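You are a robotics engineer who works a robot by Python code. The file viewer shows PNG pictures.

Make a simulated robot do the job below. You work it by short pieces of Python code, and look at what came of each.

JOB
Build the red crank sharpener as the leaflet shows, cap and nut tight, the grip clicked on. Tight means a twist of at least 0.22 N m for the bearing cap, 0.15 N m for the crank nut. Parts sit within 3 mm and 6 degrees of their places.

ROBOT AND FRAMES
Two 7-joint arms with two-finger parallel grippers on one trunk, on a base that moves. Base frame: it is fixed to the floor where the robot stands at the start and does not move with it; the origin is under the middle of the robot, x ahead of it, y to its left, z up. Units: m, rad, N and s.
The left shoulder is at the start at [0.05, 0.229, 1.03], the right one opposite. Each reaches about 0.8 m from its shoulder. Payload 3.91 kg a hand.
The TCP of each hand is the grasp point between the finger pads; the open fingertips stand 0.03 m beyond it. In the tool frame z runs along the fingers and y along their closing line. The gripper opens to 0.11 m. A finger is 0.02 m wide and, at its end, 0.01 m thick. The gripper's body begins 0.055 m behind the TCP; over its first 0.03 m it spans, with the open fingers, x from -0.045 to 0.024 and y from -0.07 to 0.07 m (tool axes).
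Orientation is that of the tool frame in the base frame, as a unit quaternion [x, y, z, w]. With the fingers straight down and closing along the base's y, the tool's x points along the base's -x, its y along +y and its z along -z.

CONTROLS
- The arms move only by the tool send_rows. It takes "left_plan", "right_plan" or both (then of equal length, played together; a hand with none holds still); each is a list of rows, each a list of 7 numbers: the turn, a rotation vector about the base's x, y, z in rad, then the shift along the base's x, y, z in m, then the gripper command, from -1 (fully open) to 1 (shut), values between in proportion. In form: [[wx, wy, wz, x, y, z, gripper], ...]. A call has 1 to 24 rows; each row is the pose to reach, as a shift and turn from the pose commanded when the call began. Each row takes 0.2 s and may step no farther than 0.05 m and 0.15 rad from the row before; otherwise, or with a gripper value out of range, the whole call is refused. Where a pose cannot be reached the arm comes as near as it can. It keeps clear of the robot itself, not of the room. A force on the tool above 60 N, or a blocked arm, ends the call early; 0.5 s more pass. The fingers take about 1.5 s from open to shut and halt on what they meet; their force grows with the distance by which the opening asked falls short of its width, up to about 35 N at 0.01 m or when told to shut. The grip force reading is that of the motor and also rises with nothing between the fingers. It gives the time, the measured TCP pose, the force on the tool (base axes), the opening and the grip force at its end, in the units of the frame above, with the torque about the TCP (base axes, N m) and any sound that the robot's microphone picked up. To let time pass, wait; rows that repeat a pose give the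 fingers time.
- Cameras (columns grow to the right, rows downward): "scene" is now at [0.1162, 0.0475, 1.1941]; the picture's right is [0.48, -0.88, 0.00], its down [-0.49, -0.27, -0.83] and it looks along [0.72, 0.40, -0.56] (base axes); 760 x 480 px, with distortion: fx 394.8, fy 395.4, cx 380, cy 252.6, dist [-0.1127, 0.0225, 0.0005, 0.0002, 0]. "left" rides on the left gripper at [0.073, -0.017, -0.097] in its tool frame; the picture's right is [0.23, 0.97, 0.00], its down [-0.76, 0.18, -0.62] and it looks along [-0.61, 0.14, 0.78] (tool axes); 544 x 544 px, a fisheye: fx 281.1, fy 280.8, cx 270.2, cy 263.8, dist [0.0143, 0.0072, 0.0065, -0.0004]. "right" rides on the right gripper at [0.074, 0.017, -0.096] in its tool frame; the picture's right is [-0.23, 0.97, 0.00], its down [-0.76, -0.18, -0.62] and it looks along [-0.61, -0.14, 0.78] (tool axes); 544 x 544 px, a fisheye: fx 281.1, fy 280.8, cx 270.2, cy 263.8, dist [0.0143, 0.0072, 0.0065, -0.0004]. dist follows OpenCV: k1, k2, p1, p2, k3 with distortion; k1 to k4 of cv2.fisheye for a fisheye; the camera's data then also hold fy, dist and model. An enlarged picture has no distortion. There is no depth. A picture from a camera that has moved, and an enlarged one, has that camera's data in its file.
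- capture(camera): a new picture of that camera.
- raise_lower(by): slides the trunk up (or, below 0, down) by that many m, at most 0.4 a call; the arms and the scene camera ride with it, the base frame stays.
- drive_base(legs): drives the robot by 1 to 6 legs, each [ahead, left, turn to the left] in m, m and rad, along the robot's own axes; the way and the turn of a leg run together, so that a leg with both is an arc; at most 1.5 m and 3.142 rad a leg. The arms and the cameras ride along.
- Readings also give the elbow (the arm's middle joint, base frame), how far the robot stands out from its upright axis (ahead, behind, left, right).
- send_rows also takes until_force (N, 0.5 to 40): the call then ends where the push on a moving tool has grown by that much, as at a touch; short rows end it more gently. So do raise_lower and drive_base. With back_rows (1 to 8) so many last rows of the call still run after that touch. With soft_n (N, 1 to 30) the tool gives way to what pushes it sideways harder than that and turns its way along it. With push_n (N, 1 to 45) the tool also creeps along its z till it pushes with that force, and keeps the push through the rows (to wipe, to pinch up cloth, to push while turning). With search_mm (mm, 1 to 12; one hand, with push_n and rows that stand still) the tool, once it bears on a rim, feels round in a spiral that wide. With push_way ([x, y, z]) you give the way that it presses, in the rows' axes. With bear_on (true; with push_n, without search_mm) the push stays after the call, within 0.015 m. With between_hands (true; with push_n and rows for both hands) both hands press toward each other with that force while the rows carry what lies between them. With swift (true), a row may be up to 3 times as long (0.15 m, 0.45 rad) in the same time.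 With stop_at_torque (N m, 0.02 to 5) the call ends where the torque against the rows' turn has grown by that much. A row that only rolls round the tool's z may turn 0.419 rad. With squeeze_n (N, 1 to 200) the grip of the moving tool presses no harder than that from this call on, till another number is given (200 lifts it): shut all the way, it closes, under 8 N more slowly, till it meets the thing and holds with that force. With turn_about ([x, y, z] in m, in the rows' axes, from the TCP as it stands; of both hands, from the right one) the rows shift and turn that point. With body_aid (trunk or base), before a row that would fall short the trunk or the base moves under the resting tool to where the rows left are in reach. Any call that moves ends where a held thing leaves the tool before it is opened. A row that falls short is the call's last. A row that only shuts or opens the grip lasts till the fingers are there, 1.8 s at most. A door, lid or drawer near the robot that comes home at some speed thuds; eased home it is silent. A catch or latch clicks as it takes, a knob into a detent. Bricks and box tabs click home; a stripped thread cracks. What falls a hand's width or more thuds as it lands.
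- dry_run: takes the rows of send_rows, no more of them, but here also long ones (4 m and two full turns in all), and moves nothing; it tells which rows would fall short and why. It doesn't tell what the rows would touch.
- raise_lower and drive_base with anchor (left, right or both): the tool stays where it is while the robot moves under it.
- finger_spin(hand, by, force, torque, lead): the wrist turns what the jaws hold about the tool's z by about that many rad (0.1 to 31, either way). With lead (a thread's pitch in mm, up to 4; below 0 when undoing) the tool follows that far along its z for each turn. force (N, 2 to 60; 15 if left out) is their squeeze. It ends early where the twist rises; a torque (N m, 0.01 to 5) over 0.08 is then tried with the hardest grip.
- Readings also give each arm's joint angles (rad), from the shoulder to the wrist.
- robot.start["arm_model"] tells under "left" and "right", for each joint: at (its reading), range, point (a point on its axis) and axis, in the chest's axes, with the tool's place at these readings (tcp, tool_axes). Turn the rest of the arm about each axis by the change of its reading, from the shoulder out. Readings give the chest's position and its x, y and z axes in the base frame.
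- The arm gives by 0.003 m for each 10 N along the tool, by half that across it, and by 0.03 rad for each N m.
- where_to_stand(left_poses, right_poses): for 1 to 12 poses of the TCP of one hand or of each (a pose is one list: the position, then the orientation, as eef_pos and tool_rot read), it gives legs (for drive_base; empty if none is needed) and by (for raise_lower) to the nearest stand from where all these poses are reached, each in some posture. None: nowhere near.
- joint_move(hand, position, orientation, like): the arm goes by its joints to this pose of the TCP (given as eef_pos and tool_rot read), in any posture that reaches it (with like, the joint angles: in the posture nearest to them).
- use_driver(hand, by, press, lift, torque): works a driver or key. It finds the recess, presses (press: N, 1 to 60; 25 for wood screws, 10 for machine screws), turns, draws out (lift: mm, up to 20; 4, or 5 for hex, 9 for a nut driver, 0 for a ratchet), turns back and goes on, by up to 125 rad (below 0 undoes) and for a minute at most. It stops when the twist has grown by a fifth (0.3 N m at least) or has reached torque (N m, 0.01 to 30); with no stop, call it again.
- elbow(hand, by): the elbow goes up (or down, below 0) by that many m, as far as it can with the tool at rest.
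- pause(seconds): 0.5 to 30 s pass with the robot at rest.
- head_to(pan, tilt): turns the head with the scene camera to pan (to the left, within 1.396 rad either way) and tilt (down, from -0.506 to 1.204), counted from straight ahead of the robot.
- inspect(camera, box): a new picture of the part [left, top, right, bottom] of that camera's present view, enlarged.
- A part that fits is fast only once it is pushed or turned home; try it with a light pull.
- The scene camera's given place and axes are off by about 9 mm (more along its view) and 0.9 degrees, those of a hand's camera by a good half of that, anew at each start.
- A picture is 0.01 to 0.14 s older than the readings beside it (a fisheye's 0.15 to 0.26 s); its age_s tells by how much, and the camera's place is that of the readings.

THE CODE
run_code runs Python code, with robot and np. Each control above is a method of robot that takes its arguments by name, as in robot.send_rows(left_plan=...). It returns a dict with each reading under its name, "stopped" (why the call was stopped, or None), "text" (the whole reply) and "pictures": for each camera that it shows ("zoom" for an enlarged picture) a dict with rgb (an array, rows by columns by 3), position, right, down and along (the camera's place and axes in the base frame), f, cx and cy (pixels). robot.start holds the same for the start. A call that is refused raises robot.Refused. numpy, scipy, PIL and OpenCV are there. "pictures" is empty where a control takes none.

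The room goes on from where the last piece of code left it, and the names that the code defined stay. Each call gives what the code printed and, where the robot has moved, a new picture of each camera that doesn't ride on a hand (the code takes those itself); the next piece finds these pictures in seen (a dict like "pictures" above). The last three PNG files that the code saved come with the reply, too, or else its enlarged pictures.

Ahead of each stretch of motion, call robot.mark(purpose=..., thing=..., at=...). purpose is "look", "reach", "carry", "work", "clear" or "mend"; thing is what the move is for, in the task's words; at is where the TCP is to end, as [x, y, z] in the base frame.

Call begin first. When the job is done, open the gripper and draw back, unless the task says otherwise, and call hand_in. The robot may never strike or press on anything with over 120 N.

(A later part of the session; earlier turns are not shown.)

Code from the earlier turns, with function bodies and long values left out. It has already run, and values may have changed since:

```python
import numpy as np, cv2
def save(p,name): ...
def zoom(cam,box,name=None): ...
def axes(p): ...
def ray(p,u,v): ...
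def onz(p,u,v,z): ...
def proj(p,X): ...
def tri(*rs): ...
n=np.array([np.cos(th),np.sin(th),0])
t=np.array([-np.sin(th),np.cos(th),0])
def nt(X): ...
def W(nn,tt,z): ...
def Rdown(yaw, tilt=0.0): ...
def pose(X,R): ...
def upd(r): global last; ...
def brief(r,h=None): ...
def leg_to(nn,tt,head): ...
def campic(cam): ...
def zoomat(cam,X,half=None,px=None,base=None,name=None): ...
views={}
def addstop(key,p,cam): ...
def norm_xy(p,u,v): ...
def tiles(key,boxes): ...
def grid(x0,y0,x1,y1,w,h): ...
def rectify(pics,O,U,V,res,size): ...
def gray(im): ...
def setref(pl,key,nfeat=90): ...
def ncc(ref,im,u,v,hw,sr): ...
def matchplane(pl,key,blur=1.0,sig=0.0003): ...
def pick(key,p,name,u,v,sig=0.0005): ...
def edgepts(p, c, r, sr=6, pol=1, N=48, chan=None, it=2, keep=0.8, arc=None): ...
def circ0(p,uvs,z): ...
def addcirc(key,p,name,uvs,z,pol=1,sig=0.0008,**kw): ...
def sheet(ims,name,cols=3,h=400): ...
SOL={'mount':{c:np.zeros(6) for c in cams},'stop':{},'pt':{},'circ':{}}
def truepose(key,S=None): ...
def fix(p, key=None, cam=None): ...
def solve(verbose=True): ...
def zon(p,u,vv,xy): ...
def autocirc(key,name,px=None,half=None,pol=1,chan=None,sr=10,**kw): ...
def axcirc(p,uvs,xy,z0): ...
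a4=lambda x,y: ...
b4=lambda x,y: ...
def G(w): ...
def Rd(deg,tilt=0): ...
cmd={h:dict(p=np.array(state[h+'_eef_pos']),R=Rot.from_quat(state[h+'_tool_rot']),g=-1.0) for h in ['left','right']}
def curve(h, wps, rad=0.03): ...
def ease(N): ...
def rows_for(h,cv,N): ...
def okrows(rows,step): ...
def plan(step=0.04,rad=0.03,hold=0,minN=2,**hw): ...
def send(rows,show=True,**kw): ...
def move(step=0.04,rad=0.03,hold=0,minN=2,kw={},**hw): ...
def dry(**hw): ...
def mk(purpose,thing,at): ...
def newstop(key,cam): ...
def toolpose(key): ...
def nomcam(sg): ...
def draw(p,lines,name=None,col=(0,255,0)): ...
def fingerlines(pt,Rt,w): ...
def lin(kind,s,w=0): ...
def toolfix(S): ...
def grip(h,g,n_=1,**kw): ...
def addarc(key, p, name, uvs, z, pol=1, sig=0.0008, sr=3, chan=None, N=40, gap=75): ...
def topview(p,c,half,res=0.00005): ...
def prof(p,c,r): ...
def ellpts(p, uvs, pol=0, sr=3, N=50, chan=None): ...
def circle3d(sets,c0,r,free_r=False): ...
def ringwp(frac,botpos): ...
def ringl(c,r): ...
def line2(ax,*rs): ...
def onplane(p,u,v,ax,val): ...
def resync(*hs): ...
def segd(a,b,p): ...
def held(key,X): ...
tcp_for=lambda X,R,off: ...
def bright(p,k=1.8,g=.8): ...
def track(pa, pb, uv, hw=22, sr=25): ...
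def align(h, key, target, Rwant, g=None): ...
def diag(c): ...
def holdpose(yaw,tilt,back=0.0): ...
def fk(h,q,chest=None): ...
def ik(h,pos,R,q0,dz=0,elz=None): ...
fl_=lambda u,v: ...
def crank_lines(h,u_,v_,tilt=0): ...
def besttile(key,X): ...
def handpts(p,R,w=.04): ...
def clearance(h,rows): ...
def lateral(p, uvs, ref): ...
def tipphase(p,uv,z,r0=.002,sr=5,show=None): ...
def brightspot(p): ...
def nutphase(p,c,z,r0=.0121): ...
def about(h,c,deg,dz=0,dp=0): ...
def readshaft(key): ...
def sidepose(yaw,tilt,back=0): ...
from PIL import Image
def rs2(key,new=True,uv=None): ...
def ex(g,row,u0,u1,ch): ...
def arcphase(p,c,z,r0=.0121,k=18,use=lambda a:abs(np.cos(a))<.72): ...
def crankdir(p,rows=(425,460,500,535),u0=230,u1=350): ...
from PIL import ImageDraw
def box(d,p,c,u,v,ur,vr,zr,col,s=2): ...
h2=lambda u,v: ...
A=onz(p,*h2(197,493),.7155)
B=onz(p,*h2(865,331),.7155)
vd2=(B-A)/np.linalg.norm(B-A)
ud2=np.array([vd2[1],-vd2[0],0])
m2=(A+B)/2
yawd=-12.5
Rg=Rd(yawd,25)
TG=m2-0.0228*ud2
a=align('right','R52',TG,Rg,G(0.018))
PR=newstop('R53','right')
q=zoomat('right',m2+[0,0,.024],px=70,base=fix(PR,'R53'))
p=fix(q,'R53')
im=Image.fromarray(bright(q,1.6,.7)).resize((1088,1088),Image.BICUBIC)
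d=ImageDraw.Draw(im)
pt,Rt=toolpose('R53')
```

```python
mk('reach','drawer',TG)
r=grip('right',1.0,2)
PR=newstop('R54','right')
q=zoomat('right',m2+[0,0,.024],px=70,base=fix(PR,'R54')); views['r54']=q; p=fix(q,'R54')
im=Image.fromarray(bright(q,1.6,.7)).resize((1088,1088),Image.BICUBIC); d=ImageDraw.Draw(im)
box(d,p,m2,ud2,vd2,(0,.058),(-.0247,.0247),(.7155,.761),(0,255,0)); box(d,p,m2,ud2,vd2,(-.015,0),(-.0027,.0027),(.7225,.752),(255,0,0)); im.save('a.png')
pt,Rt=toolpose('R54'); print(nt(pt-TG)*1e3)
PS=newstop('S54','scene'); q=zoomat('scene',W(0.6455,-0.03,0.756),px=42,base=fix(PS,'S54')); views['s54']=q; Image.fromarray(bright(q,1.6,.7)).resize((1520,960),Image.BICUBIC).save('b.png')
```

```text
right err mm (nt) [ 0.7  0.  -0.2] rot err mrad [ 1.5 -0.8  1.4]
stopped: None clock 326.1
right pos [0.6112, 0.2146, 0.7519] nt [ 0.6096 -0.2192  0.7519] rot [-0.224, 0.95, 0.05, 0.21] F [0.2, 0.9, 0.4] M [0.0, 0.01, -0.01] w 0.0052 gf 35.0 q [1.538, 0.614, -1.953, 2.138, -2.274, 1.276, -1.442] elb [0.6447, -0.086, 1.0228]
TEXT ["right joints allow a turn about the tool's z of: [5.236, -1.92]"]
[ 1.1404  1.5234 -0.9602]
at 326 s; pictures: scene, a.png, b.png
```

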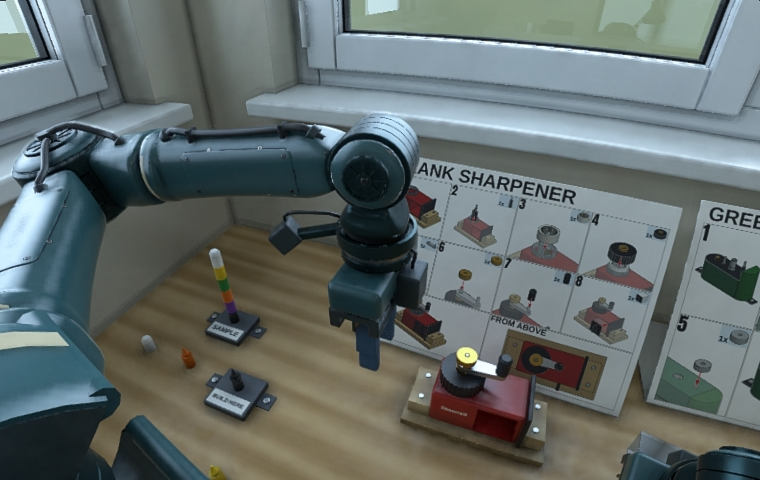

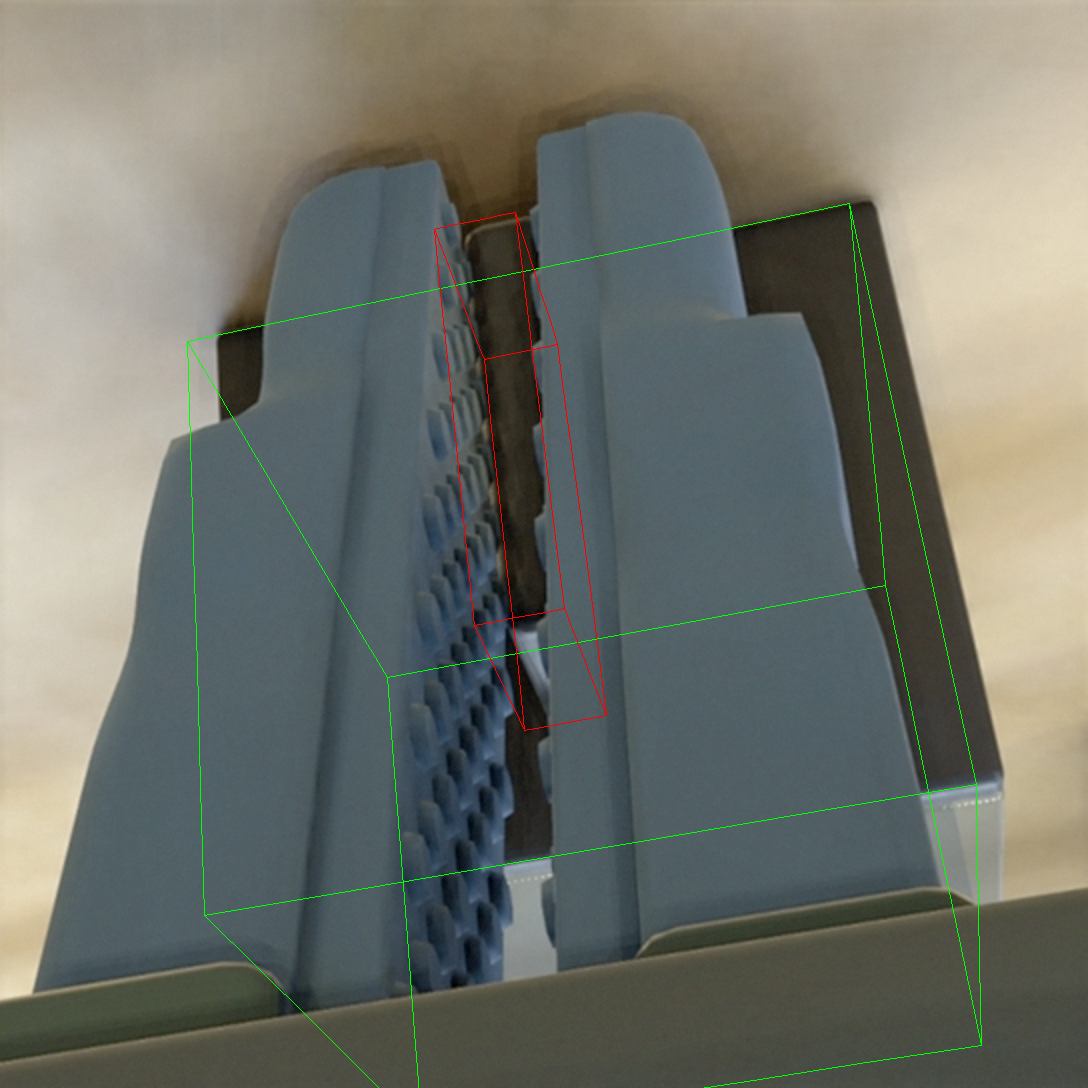

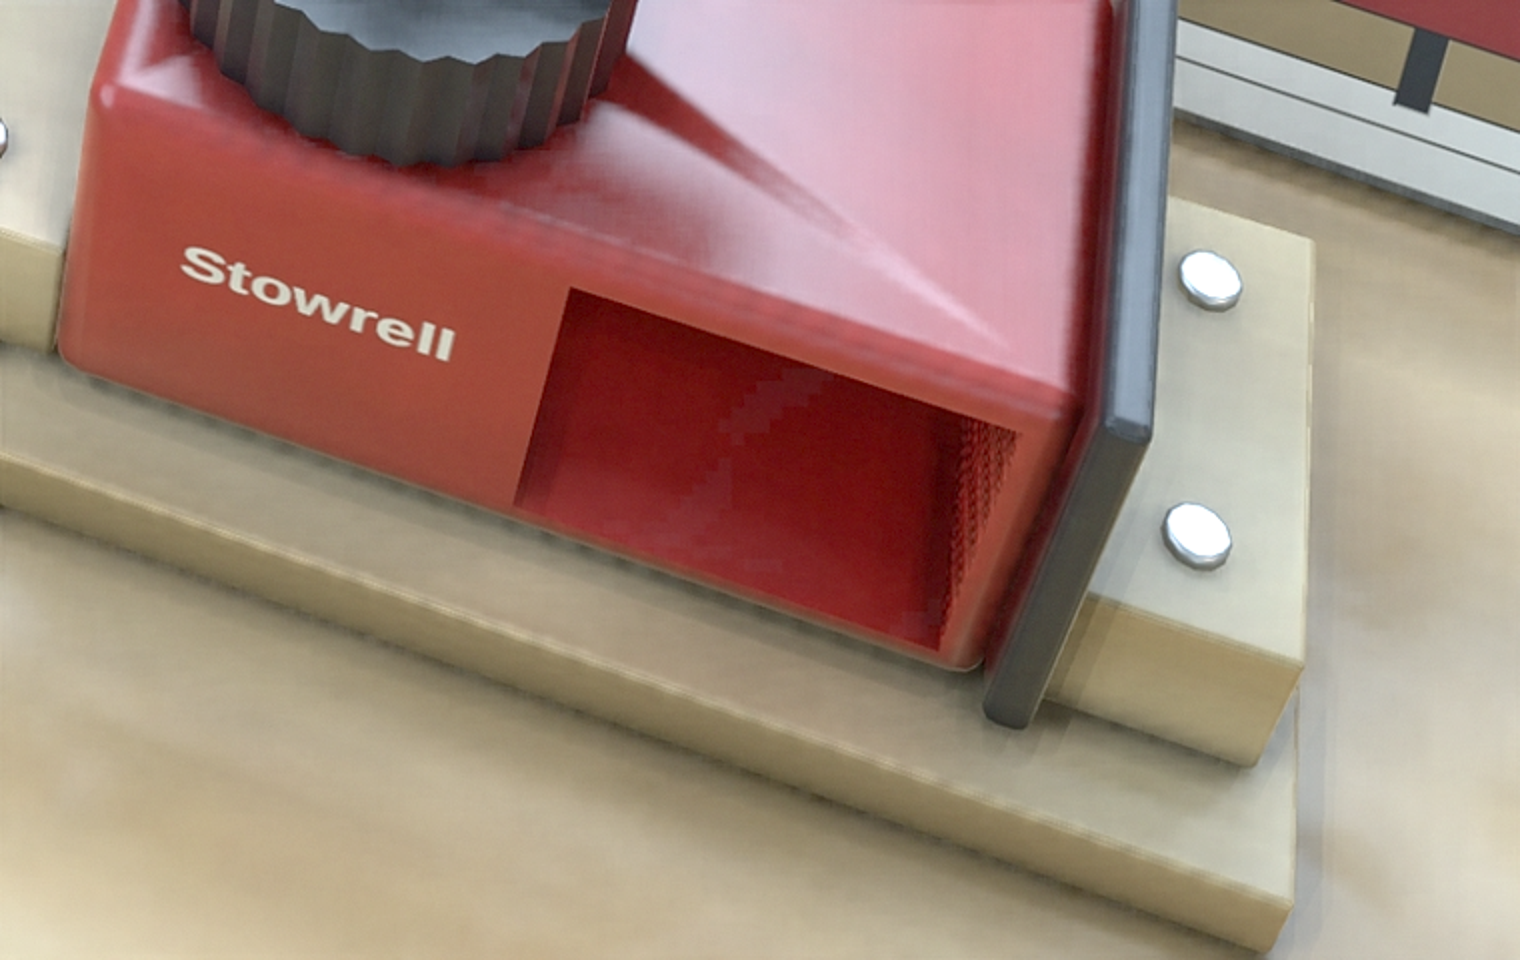

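```python
ps=fix(views['s54'],'S54'); print(ps['rgb'].shape)
for nn in (0.6445,0.6455,0.6465):
    print(nn,[np.round(nt(onplane(ps,*h2(*uv),n,nn))[1:],4).tolist() for uv in ((570,288),(1020,434),(513,505),(941,649))])
# drawer in tool frame
pr_=fix(views['r54'],'R54'); A=onz(pr_,*h2(216,334),.7155-.001); B=onz(pr_,*h2(874,200),.7155-.001); print(nt(A),nt(B),np.linalg.norm(A-B),np.degrees(np.arctan2((B-A)@t,(B-A)@n))-90)
pt,Rt=toolpose('R54'); DF=Rt.T@((A+B)/2-pt); print('front-bottom centre in tool',DF*1e3, nt((A+B)/2-pt)*1e3)
print('tool axes nt',[np.round(nt(Rt[:,k]),4) for k in range(3)], [np.round(nt(Rg.as_matrix()[:,k]),4) for k in range(3)])
print({k:np.round(nt(v),4) for k,v in SOL['pt'].items()})
Image.fromarray(bright(PR)).save('a.png')
```

```text
(479, 760, 3)
0.6445 [[-0.0055, 0.7806], [-0.0569, 0.7806], [-0.0056, 0.7331], [-0.0575, 0.7336]]
0.6455 [[-0.0056, 0.7792], [-0.0572, 0.7792], [-0.0056, 0.7315], [-0.0578, 0.7319]]
0.6465 [[-0.0056, 0.7777], [-0.0574, 0.7777], [-0.0057, 0.7299], [-0.058, 0.7303]]
[ 0.6274 -0.2461  0.7145] [ 0.6384 -0.1979  0.7145] 0.04941549912413747 -12.860912449643479
front-bottom centre in tool [-5.731   0.0438 42.9404] [ 22.7481  -4.9089 -36.5398]
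tool axes nt [array([-0.8858,  0.1954, -0.4209]), array([0.2148, 0.9767, 0.0013]), array([ 0.4113, -0.0892, -0.9071])] [array([-0.8848,  0.1962, -0.4226]), array([0.2164, 0.9763, 0.    ]), array([ 0.4126, -0.0915, -0.9063])]
{'baseFR': array([ 0.6322, -0.1008,  0.7231]), 'blkFL': array([ 0.5154, -0.4189,  0.729 ]), 'blkFR': array([ 0.5218, -0.4692,  0.7279]), 'blkL': array([ 0.3473, -0.8658,  1.6259]), 'capTop': array([0.9038, 0.3548, 0.7409]), 'crankHole': array([0.5185, 0.4469, 0.7223]), 'crankPin': array([0.513 , 0.4023, 0.7379]), 'cutTip': array([ 0.5431, -0.4417,  0.8302]), 'drBL': array([ 0.6947, -0.2122,  0.7606]), 'drBR': array([ 0.6839, -0.2606,  0.7604]), 'drFL': array([ 0.6392, -0.1999,  0.761 ]), 'drFLb': array([ 0.6395, -0.2006,  0.7126]), 'gripTop': array([0.7824, 0.4902, 0.7411]), 'leaf1_12': array([ 0.8791, -0.002 ,  0.9434]), 'leaf1_13': array([ 0.8833, -0.0721,  0.9592]), 'leaf1_14': array([ 0.8851, -0.0398,  0.9596]), 'leaf1_15': array([0.8768, 0.122 , 0.9296]), 'leaf1_16': array([ 0.8937, -0.0068,  0.971 ]), 'leaf1_17': array([0.8435, 0.0955, 0.8726]), 'leaf1_18': array([ 0.827 , -0.1813,  0.8707]), 'leaf1_19': array([ 0.7887, -0.0655,  0.7937]), 'leaf1_2': array([ 0.8938, -0.0341,  0.9736]), 'leaf1_20': array([ 0.793 , -0.0095,  0.7957]), 'leaf1_21': array([ 0.7908, -0.027 ,  0.7936]), 'leaf1_22': array([ 0.79  , -0.0459,  0.794 ]), 'leaf1_23': array([0.7843, 0.0753, 0.7726]), 'leaf1_24': array([0.8619, 0.0304, 0.9108]), 'leaf1_25': array([ 0.8324, -0.1034,  0.8731]), 'leaf1_26': array([ 0.8092, -0.1718,  0.8392]), 'leaf1_27': array([ 0.812 , -0.0489,  0.8322]), 'leaf1_28': array([0.8203, 0.1556, 0.8269]), 'leaf1_29': array([0.8138, 0.0547, 0.8254]), 'leaf1_30': array([0.8782, 0.0262, 0.9394]), 'leaf1_31': array([ 0.8671, -0.1749,  0.9395]), 'leaf1_33':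 array([0.8269, 0.1433, 0.8395]), 'leaf1_34': array([ 0.8712, -0.0738,  0.9401]), 'leaf1_35': array([0.7969, 0.1239, 0.7892]), 'leaf1_36': array([ 0.8287, -0.0724,  0.8636]), 'leaf1_37': array([0.8399, 0.1293, 0.8631]), 'leaf1_38': array([0.7892, 0.0977, 0.7787]), 'leaf1_39': array([0.8343, 0.0287, 0.8634]), 'leaf1_4': array([ 0.8859, -0.0214,  0.9592]), 'leaf1_40': array([ 0.7954, -0.146 ,  0.8129]), 'leaf1_41': array([0.8707, 0.1975, 0.9101]), 'leaf1_42': array([ 0.7938, -0.0795,  0.8036]), 'leaf1_43': array([ 0.7799, -0.164 ,  0.7879]), 'leaf1_45': array([0.8048, 0.1103, 0.8044]), 'leaf1_46': array([ 0.8549, -0.0375,  0.9052]), 'leaf1_47': array([ 0.819 , -0.1541,  0.8545]), 'leaf1_48': array([0.8635, 0.1086, 0.9063]), 'leaf1_49': array([ 0.8104, -0.0148,  0.826 ]), 'leaf1_5': array([ 0.8708, -0.1072,  0.9406]), 'leaf1_50': array([0.7771, 0.1539, 0.7523]), 'leaf1_51': array([0.7753, 0.0744, 0.757 ]), 'leaf1_52': array([0.8769, 0.1832, 0.9213]), 'leaf1_53': array([ 0.7476, -0.1623,  0.7317]), 'leaf1_54': array([0.802 , 0.0764, 0.8027]), 'leaf1_56': array([ 0.8621, -0.0487,  0.9186]), 'leaf1_57': array([ 0.854 , -0.0592,  0.9059]), 'leaf1_58': array([ 0.7496, -0.1129,  0.7302]), 'leaf1_59': array([0.8543, 0.131 , 0.8891]), 'leaf1_6': array([ 0.8921, -0.0533,  0.9731]), 'leaf1_60': array([ 0.846 , -0.1615,  0.9017]), 'leaf1_61': array([ 0.8355, -0.1975,  0.887 ]), 'leaf1_62': array([ 0.7695, -0.1006,  0.7636]), 'leaf1_63': array([ 0.8473, -0.1359,  0.9017]), 'leaf1_65': array([0.8062, 0.0321, 0.8145]), 'leaf1_66': array([ 0.8713, -0.1967,  0.9485]), 'leaf1_67': array([ 0.8039, -0.1341,  0.8265]), 'leaf1_68': array([0.8284, 0.1701, 0.8395]), 'leaf1_69': array([0.7829, 0.1388, 0.7642]), 'leaf1_7': array([0.8473, 0.1991, 0.8691]), 'leaf1_70': array([ 0.7778, -0.1403,  0.782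 ]), 'leaf1_71': array([ 0.8195, -0.133 ,  0.8529]), 'leaf1_73': array([0.8645, 0.1352, 0.9056]), 'leaf1_74': array([ 0.8002, -0.0484,  0.8118]), 'leaf1_75': array([0.7605, 0.085 , 0.7301]), 'leaf1_77': array([ 0.7524, -0.1391,  0.738 ]), 'leaf1_78': array([ 0.8093, -0.0324,  0.8261]), 'leaf1_79': array([ 0.8421, -0.0975,  0.8893]), 'leaf1_8': array([0.8885, 0.0143, 0.9597]), 'leaf1_80': array([0.8622, 0.0805, 0.9058]), 'leaf1_81': array([0.8087, 0.1919, 0.8032]), 'leaf1_83': array([ 0.7976, -0.1829,  0.8202]), 'leaf1_84': array([ 0.8034, -0.1093,  0.8231]), 'leaf1_85': array([ 0.8023, -0.0042,  0.811 ]), 'leaf1_86': array([ 0.8346, -0.0859,  0.8755]), 'leaf1_87': array([0.8516, 0.0205, 0.8944]), 'leaf1_88': array([ 0.8418, -0.0177,  0.8792]), 'leaf1_89': array([0.7708, 0.0893, 0.7475]), 'leaf1_9': array([ 0.833 , -0.0008,  0.8641]), 'leaf2_1': array([ 0.8154, -0.3744,  0.7822]), 'leaf2_16': array([ 0.8055, -0.3764,  0.765 ]), 'leaf2_18': array([ 0.8037, -0.2731,  0.7619]), 'leaf2_20': array([ 0.8184, -0.3147,  0.7873]), 'leaf2_24': array([ 0.799 , -0.2566,  0.754 ]), 'leaf2_29': array([ 0.8014, -0.33  ,  0.7577]), 'leaf2_34': array([ 0.7842, -0.3016,  0.728 ]), 'leaf2_35': array([ 0.7987, -0.3051,  0.7534]), 'leaf2_4': array([ 0.81  , -0.3044,  0.7728]), 'leaf2_5': array([ 0.8059, -0.635 ,  0.7687]), 'leaf2_6': array([ 0.8161, -0.2555,  0.7834]), 'leaf2_7': array([ 0.7833, -0.3424,  0.7265]), 'leaf2_8': array([ 0.7832, -0.2555,  0.7266]), 'nutTop': array([ 0.4878, -0.4544,  0.7273]), 'openBL': array([ 0.6451, -0.0057,  0.7325]), 'openTL': array([ 0.6457, -0.0057,  0.7796]), 'openTR': array([ 0.6473, -0.0576,  0.778 ]), 'pin27': array([ 0.6765, -0.0225,  0.8622]), 'plBL': array([ 0.5543, -0.4363,  0.7946]), 'plBR': array([ 0.5551, -0.4451,  0.7956]), 'plFL': array([ 0.532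 , -0.4402,  0.7907]), 'plFR': array([ 0.5324, -0.4475,  0.7961]), 'redTip': array([0.4722, 0.3786, 0.7563]), 'rivLB': array([0.6806, 0.0662, 0.7698]), 'rivLF': array([0.6591, 0.0695, 0.751 ]), 'rivRB': array([ 0.6936, -0.0825,  0.7534]), 'rivRF': array([ 0.6591, -0.0826,  0.7513]), 'shaftTip': array([0.6776, 0.0223, 0.8351]), 'tip14': array([0.6767, 0.022 , 0.8361]), 'tip18': array([0.6765, 0.0222, 0.8365]), 'tip19': array([0.6765, 0.0221, 0.8365]), 'tip20': array([0.677 , 0.0224, 0.8364]), 'tip22': array([0.6762, 0.022 , 0.8368]), 'tip38': array([0.6775, 0.0223, 0.8361]), 'tip42': array([0.6787, 0.0222, 0.8346])}
at 326 s; pictures: a.png
```

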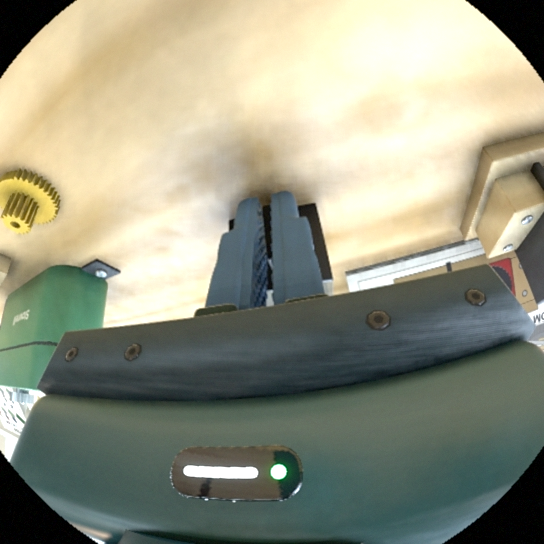

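```python
R0=Rd(0,25); off=R0.apply(DF); PRE=W(0.5775,-0.0315,0.7335)-off; print(nt(PRE))
c0=cmd['right']['p'].copy(); dR=R0*Rg.inv(); Rn=dR*cmd['right']['R']
wps=[(c0+[0,0,.025]-n*.005,None,None),(W(0.552,-0.16,0.785),Rn,None),(W(0.542,-0.045,0.774),Rn,None),(PRE,Rn,None)]
d_=dry(right=[(w[0],w[1] if w[1] is not None else cmd['right']['R']) for w in wps]+[(PRE+n*.07,Rn)])
if 'every row' in d_['text']:
    mk('carry','drawer',PRE)
    r=move(right=wps,step=0.028,rad=0.025,hold=2)
    PR=newstop('R55','right'); PL=newstop('L55','left'); PS=newstop('S55','scene')
    q=zoomat('right',W(0.6455,-0.03,0.75),px=80,base=fix(PR,'R55')); views['r55']=q; Image.fromarray(bright(q,1.6,.7)).resize((1088,1088),Image.BICUBIC).save('a.png')
    q=zoomat('left',W(0.635,-0.03,0.757),px=44,base=fix(PL,'L55')); views['l55']=q; Image.fromarray(bright(q,1.6,.7)).resize((1088,1088),Image.BICUBIC).save('b.png')
    q=zoomat('scene',W(0.635,-0.03,0.756),px=42,base=fix(PS,'S55')); views['s55']=q; Image.fromarray(bright(q,1.6,.7)).resize((1520,958),Image.BICUBIC).save('c.png')
```

```text
[ 0.5542 -0.0315  0.77  ]
every row is in reach
right err mm (nt) [-0.3  1.4 -0.6] rot err mrad [ 2.4 -2.2 -0.5]
stopped: None clock 328.8
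right pos [0.4487, 0.3261, 0.7694] nt [ 0.5539 -0.0302  0.7694] rot [-0.325, 0.92, 0.073, 0.204] F [0.3, 0.6, -0.3] M [0.01, -0.02, 0.03] w 0.0052 gf 35.2 q [1.496, 0.044, -1.85, 2.072, -2.196, 1.491, -1.243] elb [0.6086, 0.0878, 1.0083]
TEXT ["right joints allow a turn about the tool's z of: [4.887, -2.094]"]
at 329 s; pictures: scene, a.png, b.png, c.png
```

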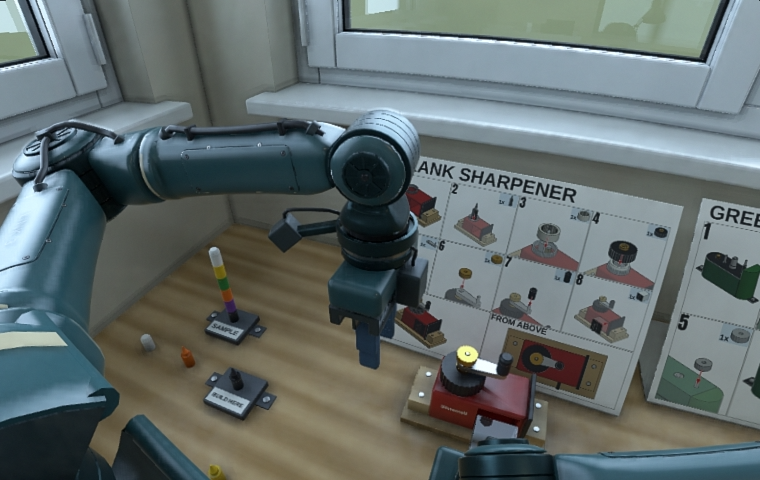

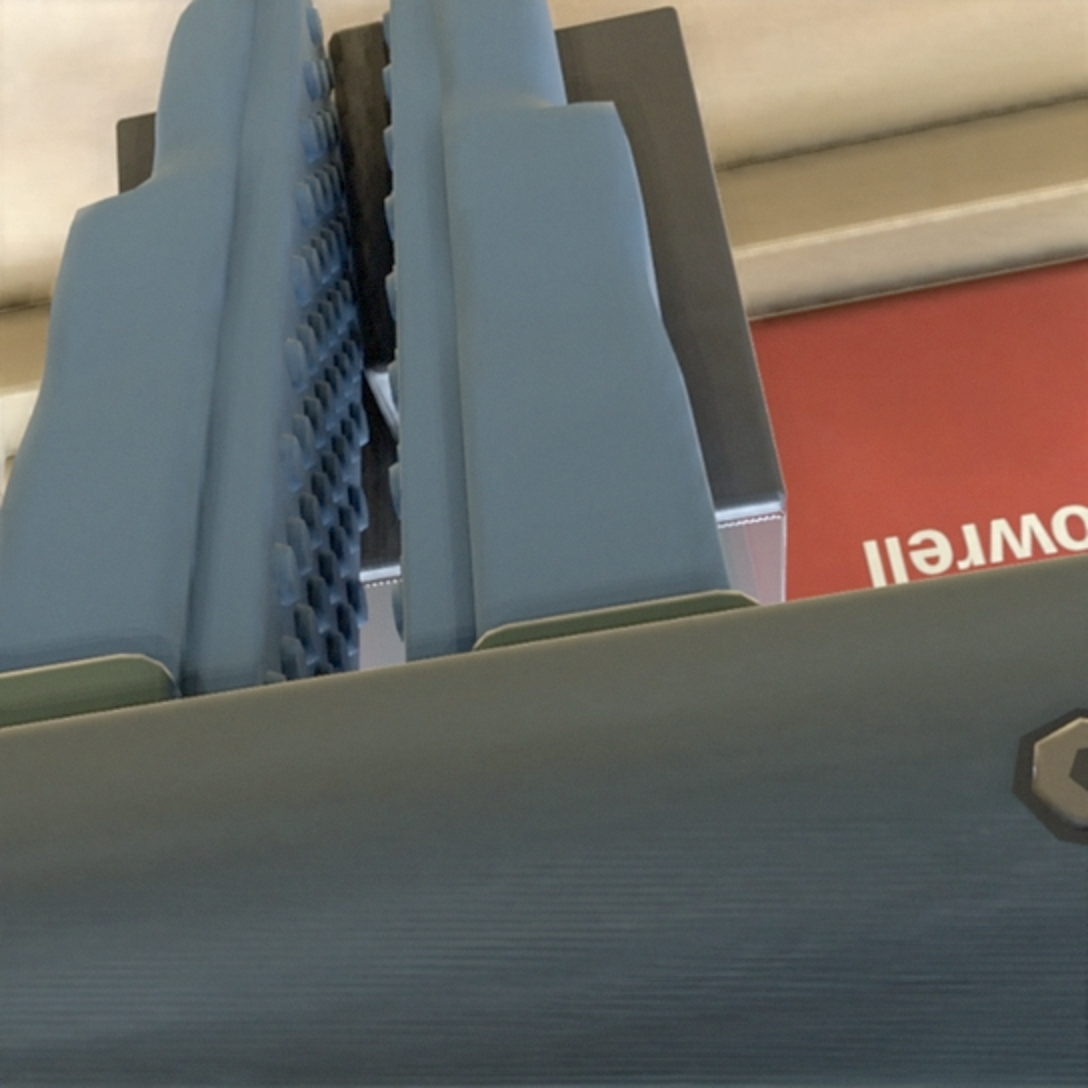

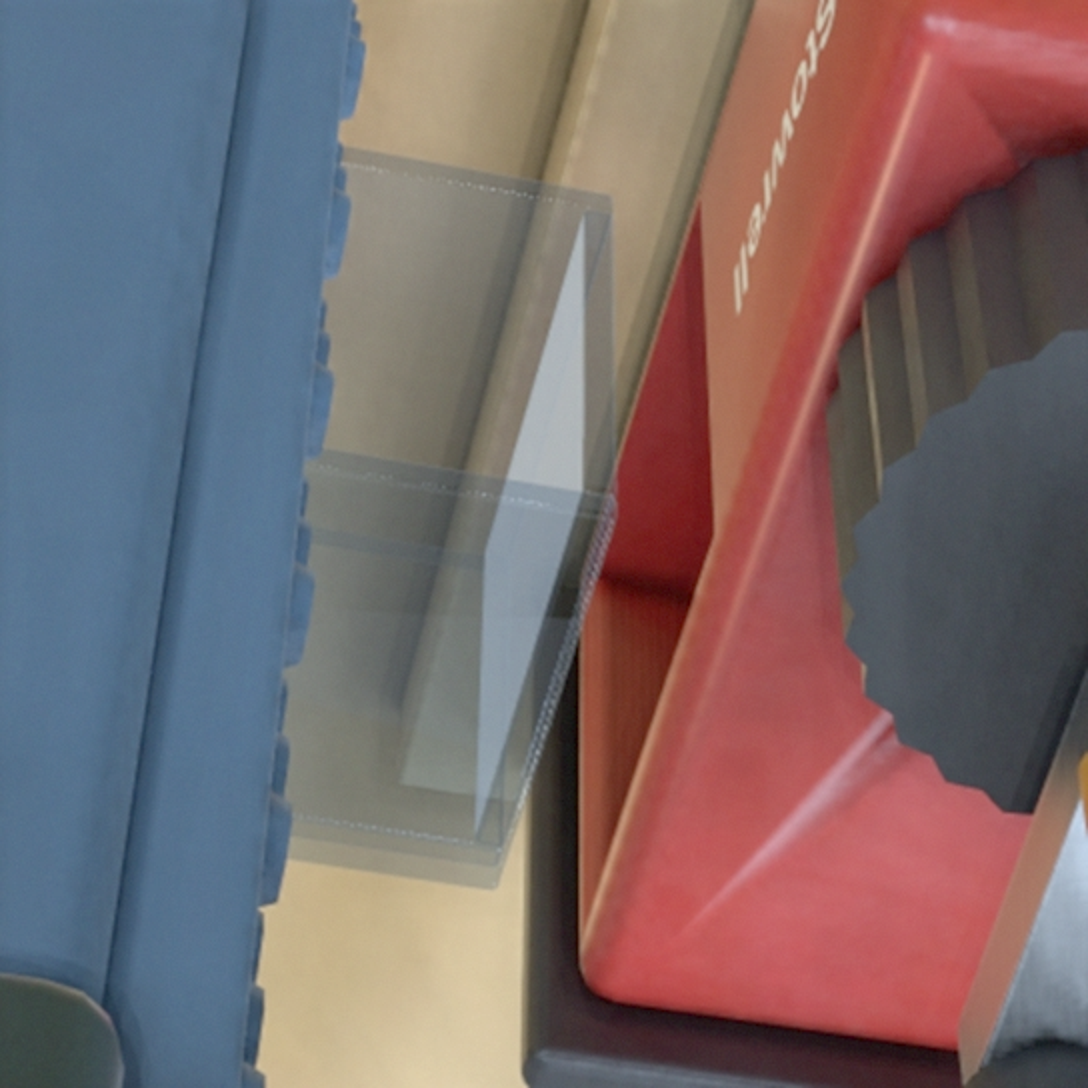

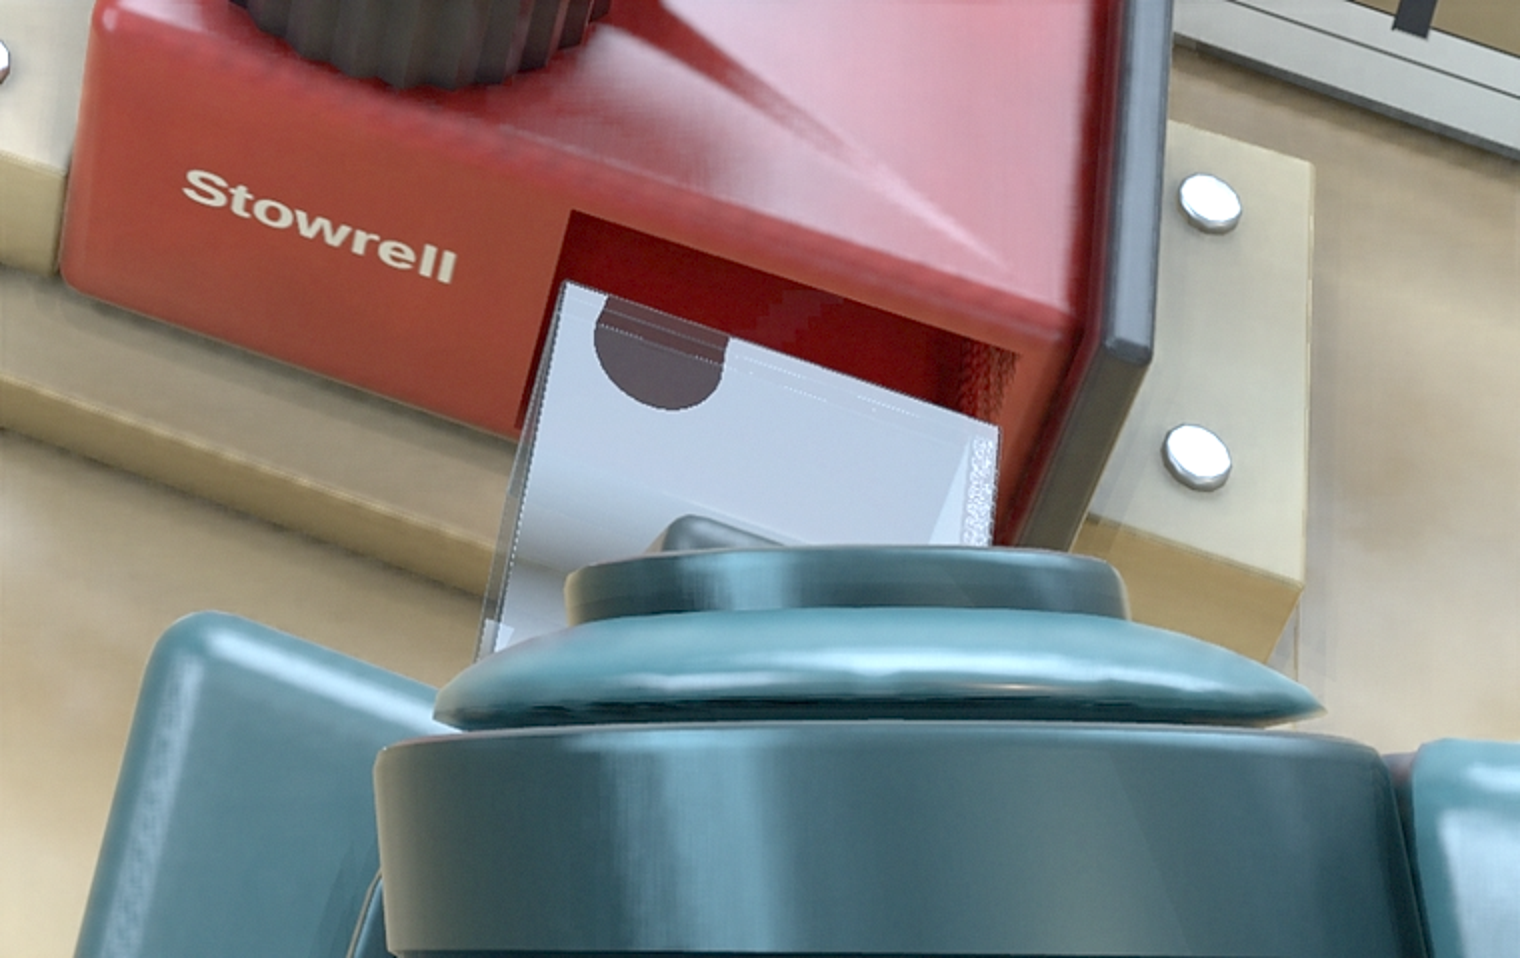

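```python
ps=fix(views['s55'],'S55'); pl=fix(views['l55'],'L55')
def tri2(a,b):
    o1,d1=ray(ps,*h2(*a)); o2,d2=ray(pl,*h2(*b)); s=np.linalg.lstsq(np.c_[d1,-d2],o2-o1,rcond=None)[0]; X1=o1+s[0]*d1; X2=o2+s[1]*d2; return (X1+X2)/2,np.linalg.norm(X1-X2)
for nm,a,b in (('oTL',(571,210),(714,538)),('oBL',(514,426),(701,198)),('oTR',(1020,354),(589,935)),('dTL',(565,281),(617,510)),('dTR',(1001,427),(498,888))):
    X,e=tri2(a,b); print(nm,np.round(nt(X),4),round(e*1e3,2))
Image.fromarray(bright(views['l55'],1.8,.7)[230:310,270:370]).resize((1000,800),Image.BICUBIC).save('a.png')
Image.fromarray(bright(views['l55'],1.8,.7)[410:500,220:330]).resize((1100,900),Image.BICUBIC).save('b.png')
Image.fromarray(bright(views['l55'],1.8,.7)[70:150,270:370]).resize((1000,800),Image.BICUBIC).save('c.png')
```

```text
oTL [ 0.6451 -0.0055  0.7801] 0.42
oBL [ 0.6455 -0.0055  0.7318] 0.06
oTR [ 0.6451 -0.057   0.7811] 1.34
dTL [ 0.6369 -0.0063  0.7779] 0.07
dTR [ 0.6363 -0.0558  0.7784] 0.23
at 329 s; pictures: a.png, b.png, c.png
```

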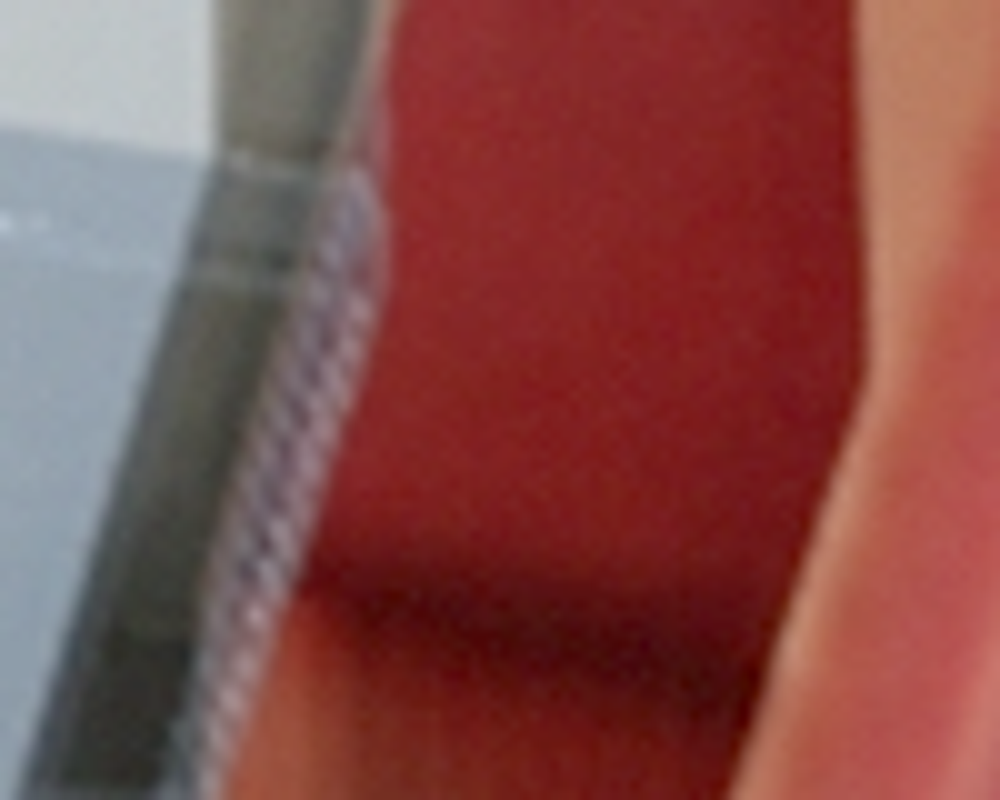

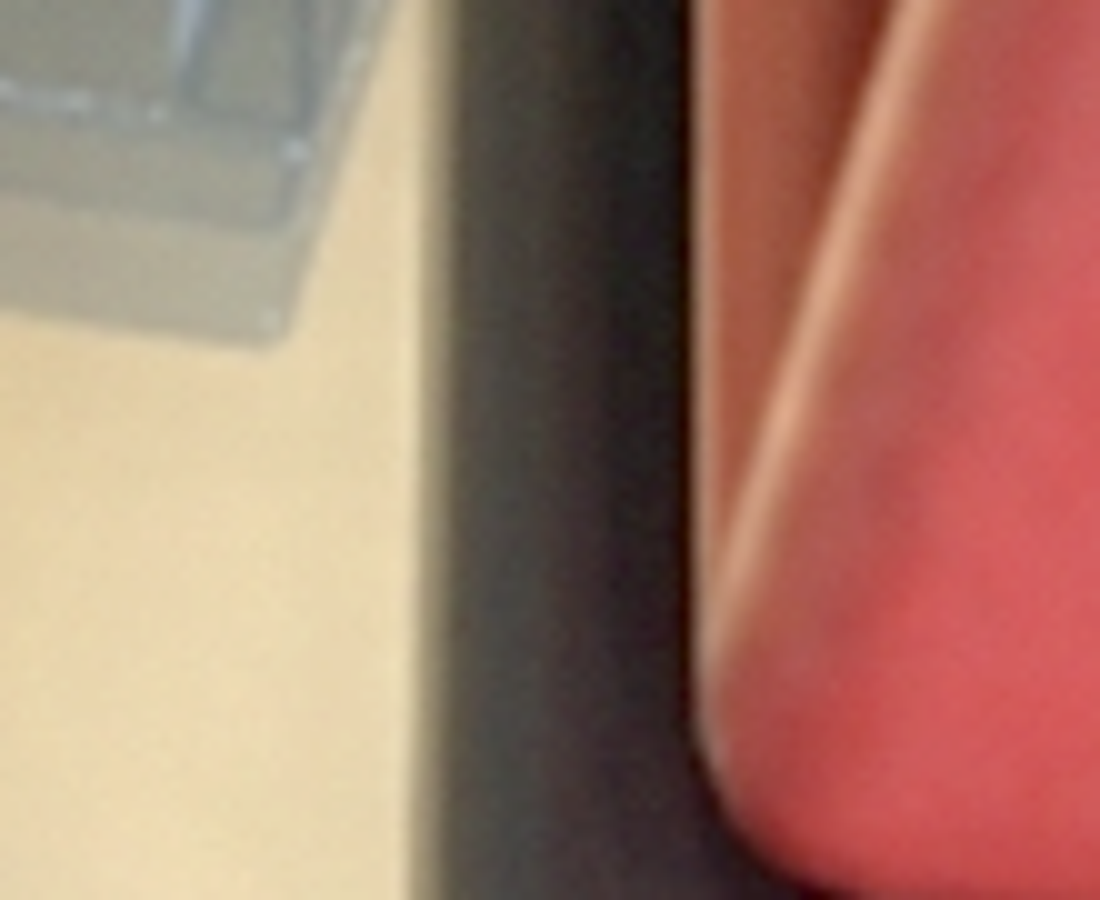

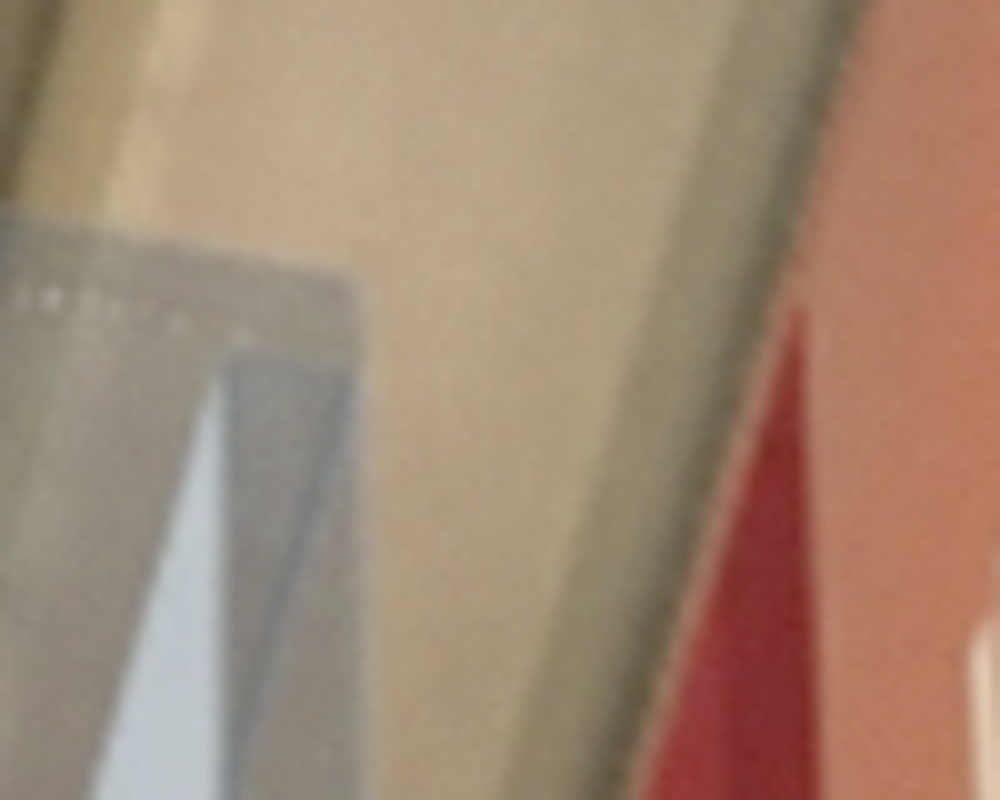

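```python
print('dBL',nt(onplane(pl,*h2(612,195),t,-0.0063)),'dTL',nt(onplane(pl,*h2(617,505),t,-0.0063)),'oBL',nt(onplane(pl,*h2(700,198),t,-0.0055)),'oTL',nt(onplane(pl,*h2(714,536),t,-0.0055)))
c0=cmd['right']['p'].copy(); cor=-t*0.0003+np.array([0,0,.0006])
mk('carry','drawer',c0+n*.0675)
rows=[[0,0,0,*(n*s+cor),1.0] for s in (0.003,0.006,0.009,0.012,0.016,0.021,0.026,0.031,0.036,0.041,0.046,0.051,0.056,0.060,0.063,0.066,0.068,0.070,0.072)]
r=send({'right':rows},until_force=7)
print('went',nt(np.array(r['right_eef_pos'])-c0)*1e3)
PR=newstop('R56','right'); PL=newstop('L56','left'); PS=newstop('S56','scene')
q=zoomat('right',W(0.6455,-0.03,0.755),px=80,base=fix(PR,'R56')); views['r56']=q; Image.fromarray(bright(q,1.6,.7)).resize((1088,1088),Image.BICUBIC).save('a.png')
q=zoomat('left',W(0.635,-0.03,0.757),px=44,base=fix(PL,'L56')); views['l56']=q; Image.fromarray(bright(q,1.6,.7)).resize((1088,1088),Image.BICUBIC).save('b.png')
```

```text
dBL [ 0.6367 -0.0063  0.7327] dTL [ 0.6369 -0.0063  0.7772] oBL [ 0.6454 -0.0055  0.7318] oTL [ 0.6453 -0.0055  0.78  ]
right err mm (nt) [-3.7  0.2 -0.2] rot err mrad [ 1.8  0.6 -3.3]
stopped: stopped in row 19 (right hand): the force on the tool changed by as much as was asked; the commanded pose now lies on the row's line, as far along as the tool got clock 333.4
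right pos [0.5026, 0.3685, 0.7702] nt [ 0.6224 -0.0313  0.7702] rot [-0.324, 0.921, 0.072, 0.203] F [-1.2, -1.3, 0.4] M [-0.07, 0.07, 0.03] w 0.0052 gf 34.7 q [1.517, 0.061, -1.829, 1.862, -2.145, 1.37, -1.443] elb [0.6167, 0.0849, 1.014]
TEXT ["right joints allow a turn about the tool's z of: [5.061, -1.745]", "stopped in row 19 (right hand): the force on the tool changed by as much as was asked; the commanded pose now lies on the row's line, as far along as the tool got"]
went [68.347  -0.0767  0.3536]
at 333 s; pictures: scene, a.png, b.png
```

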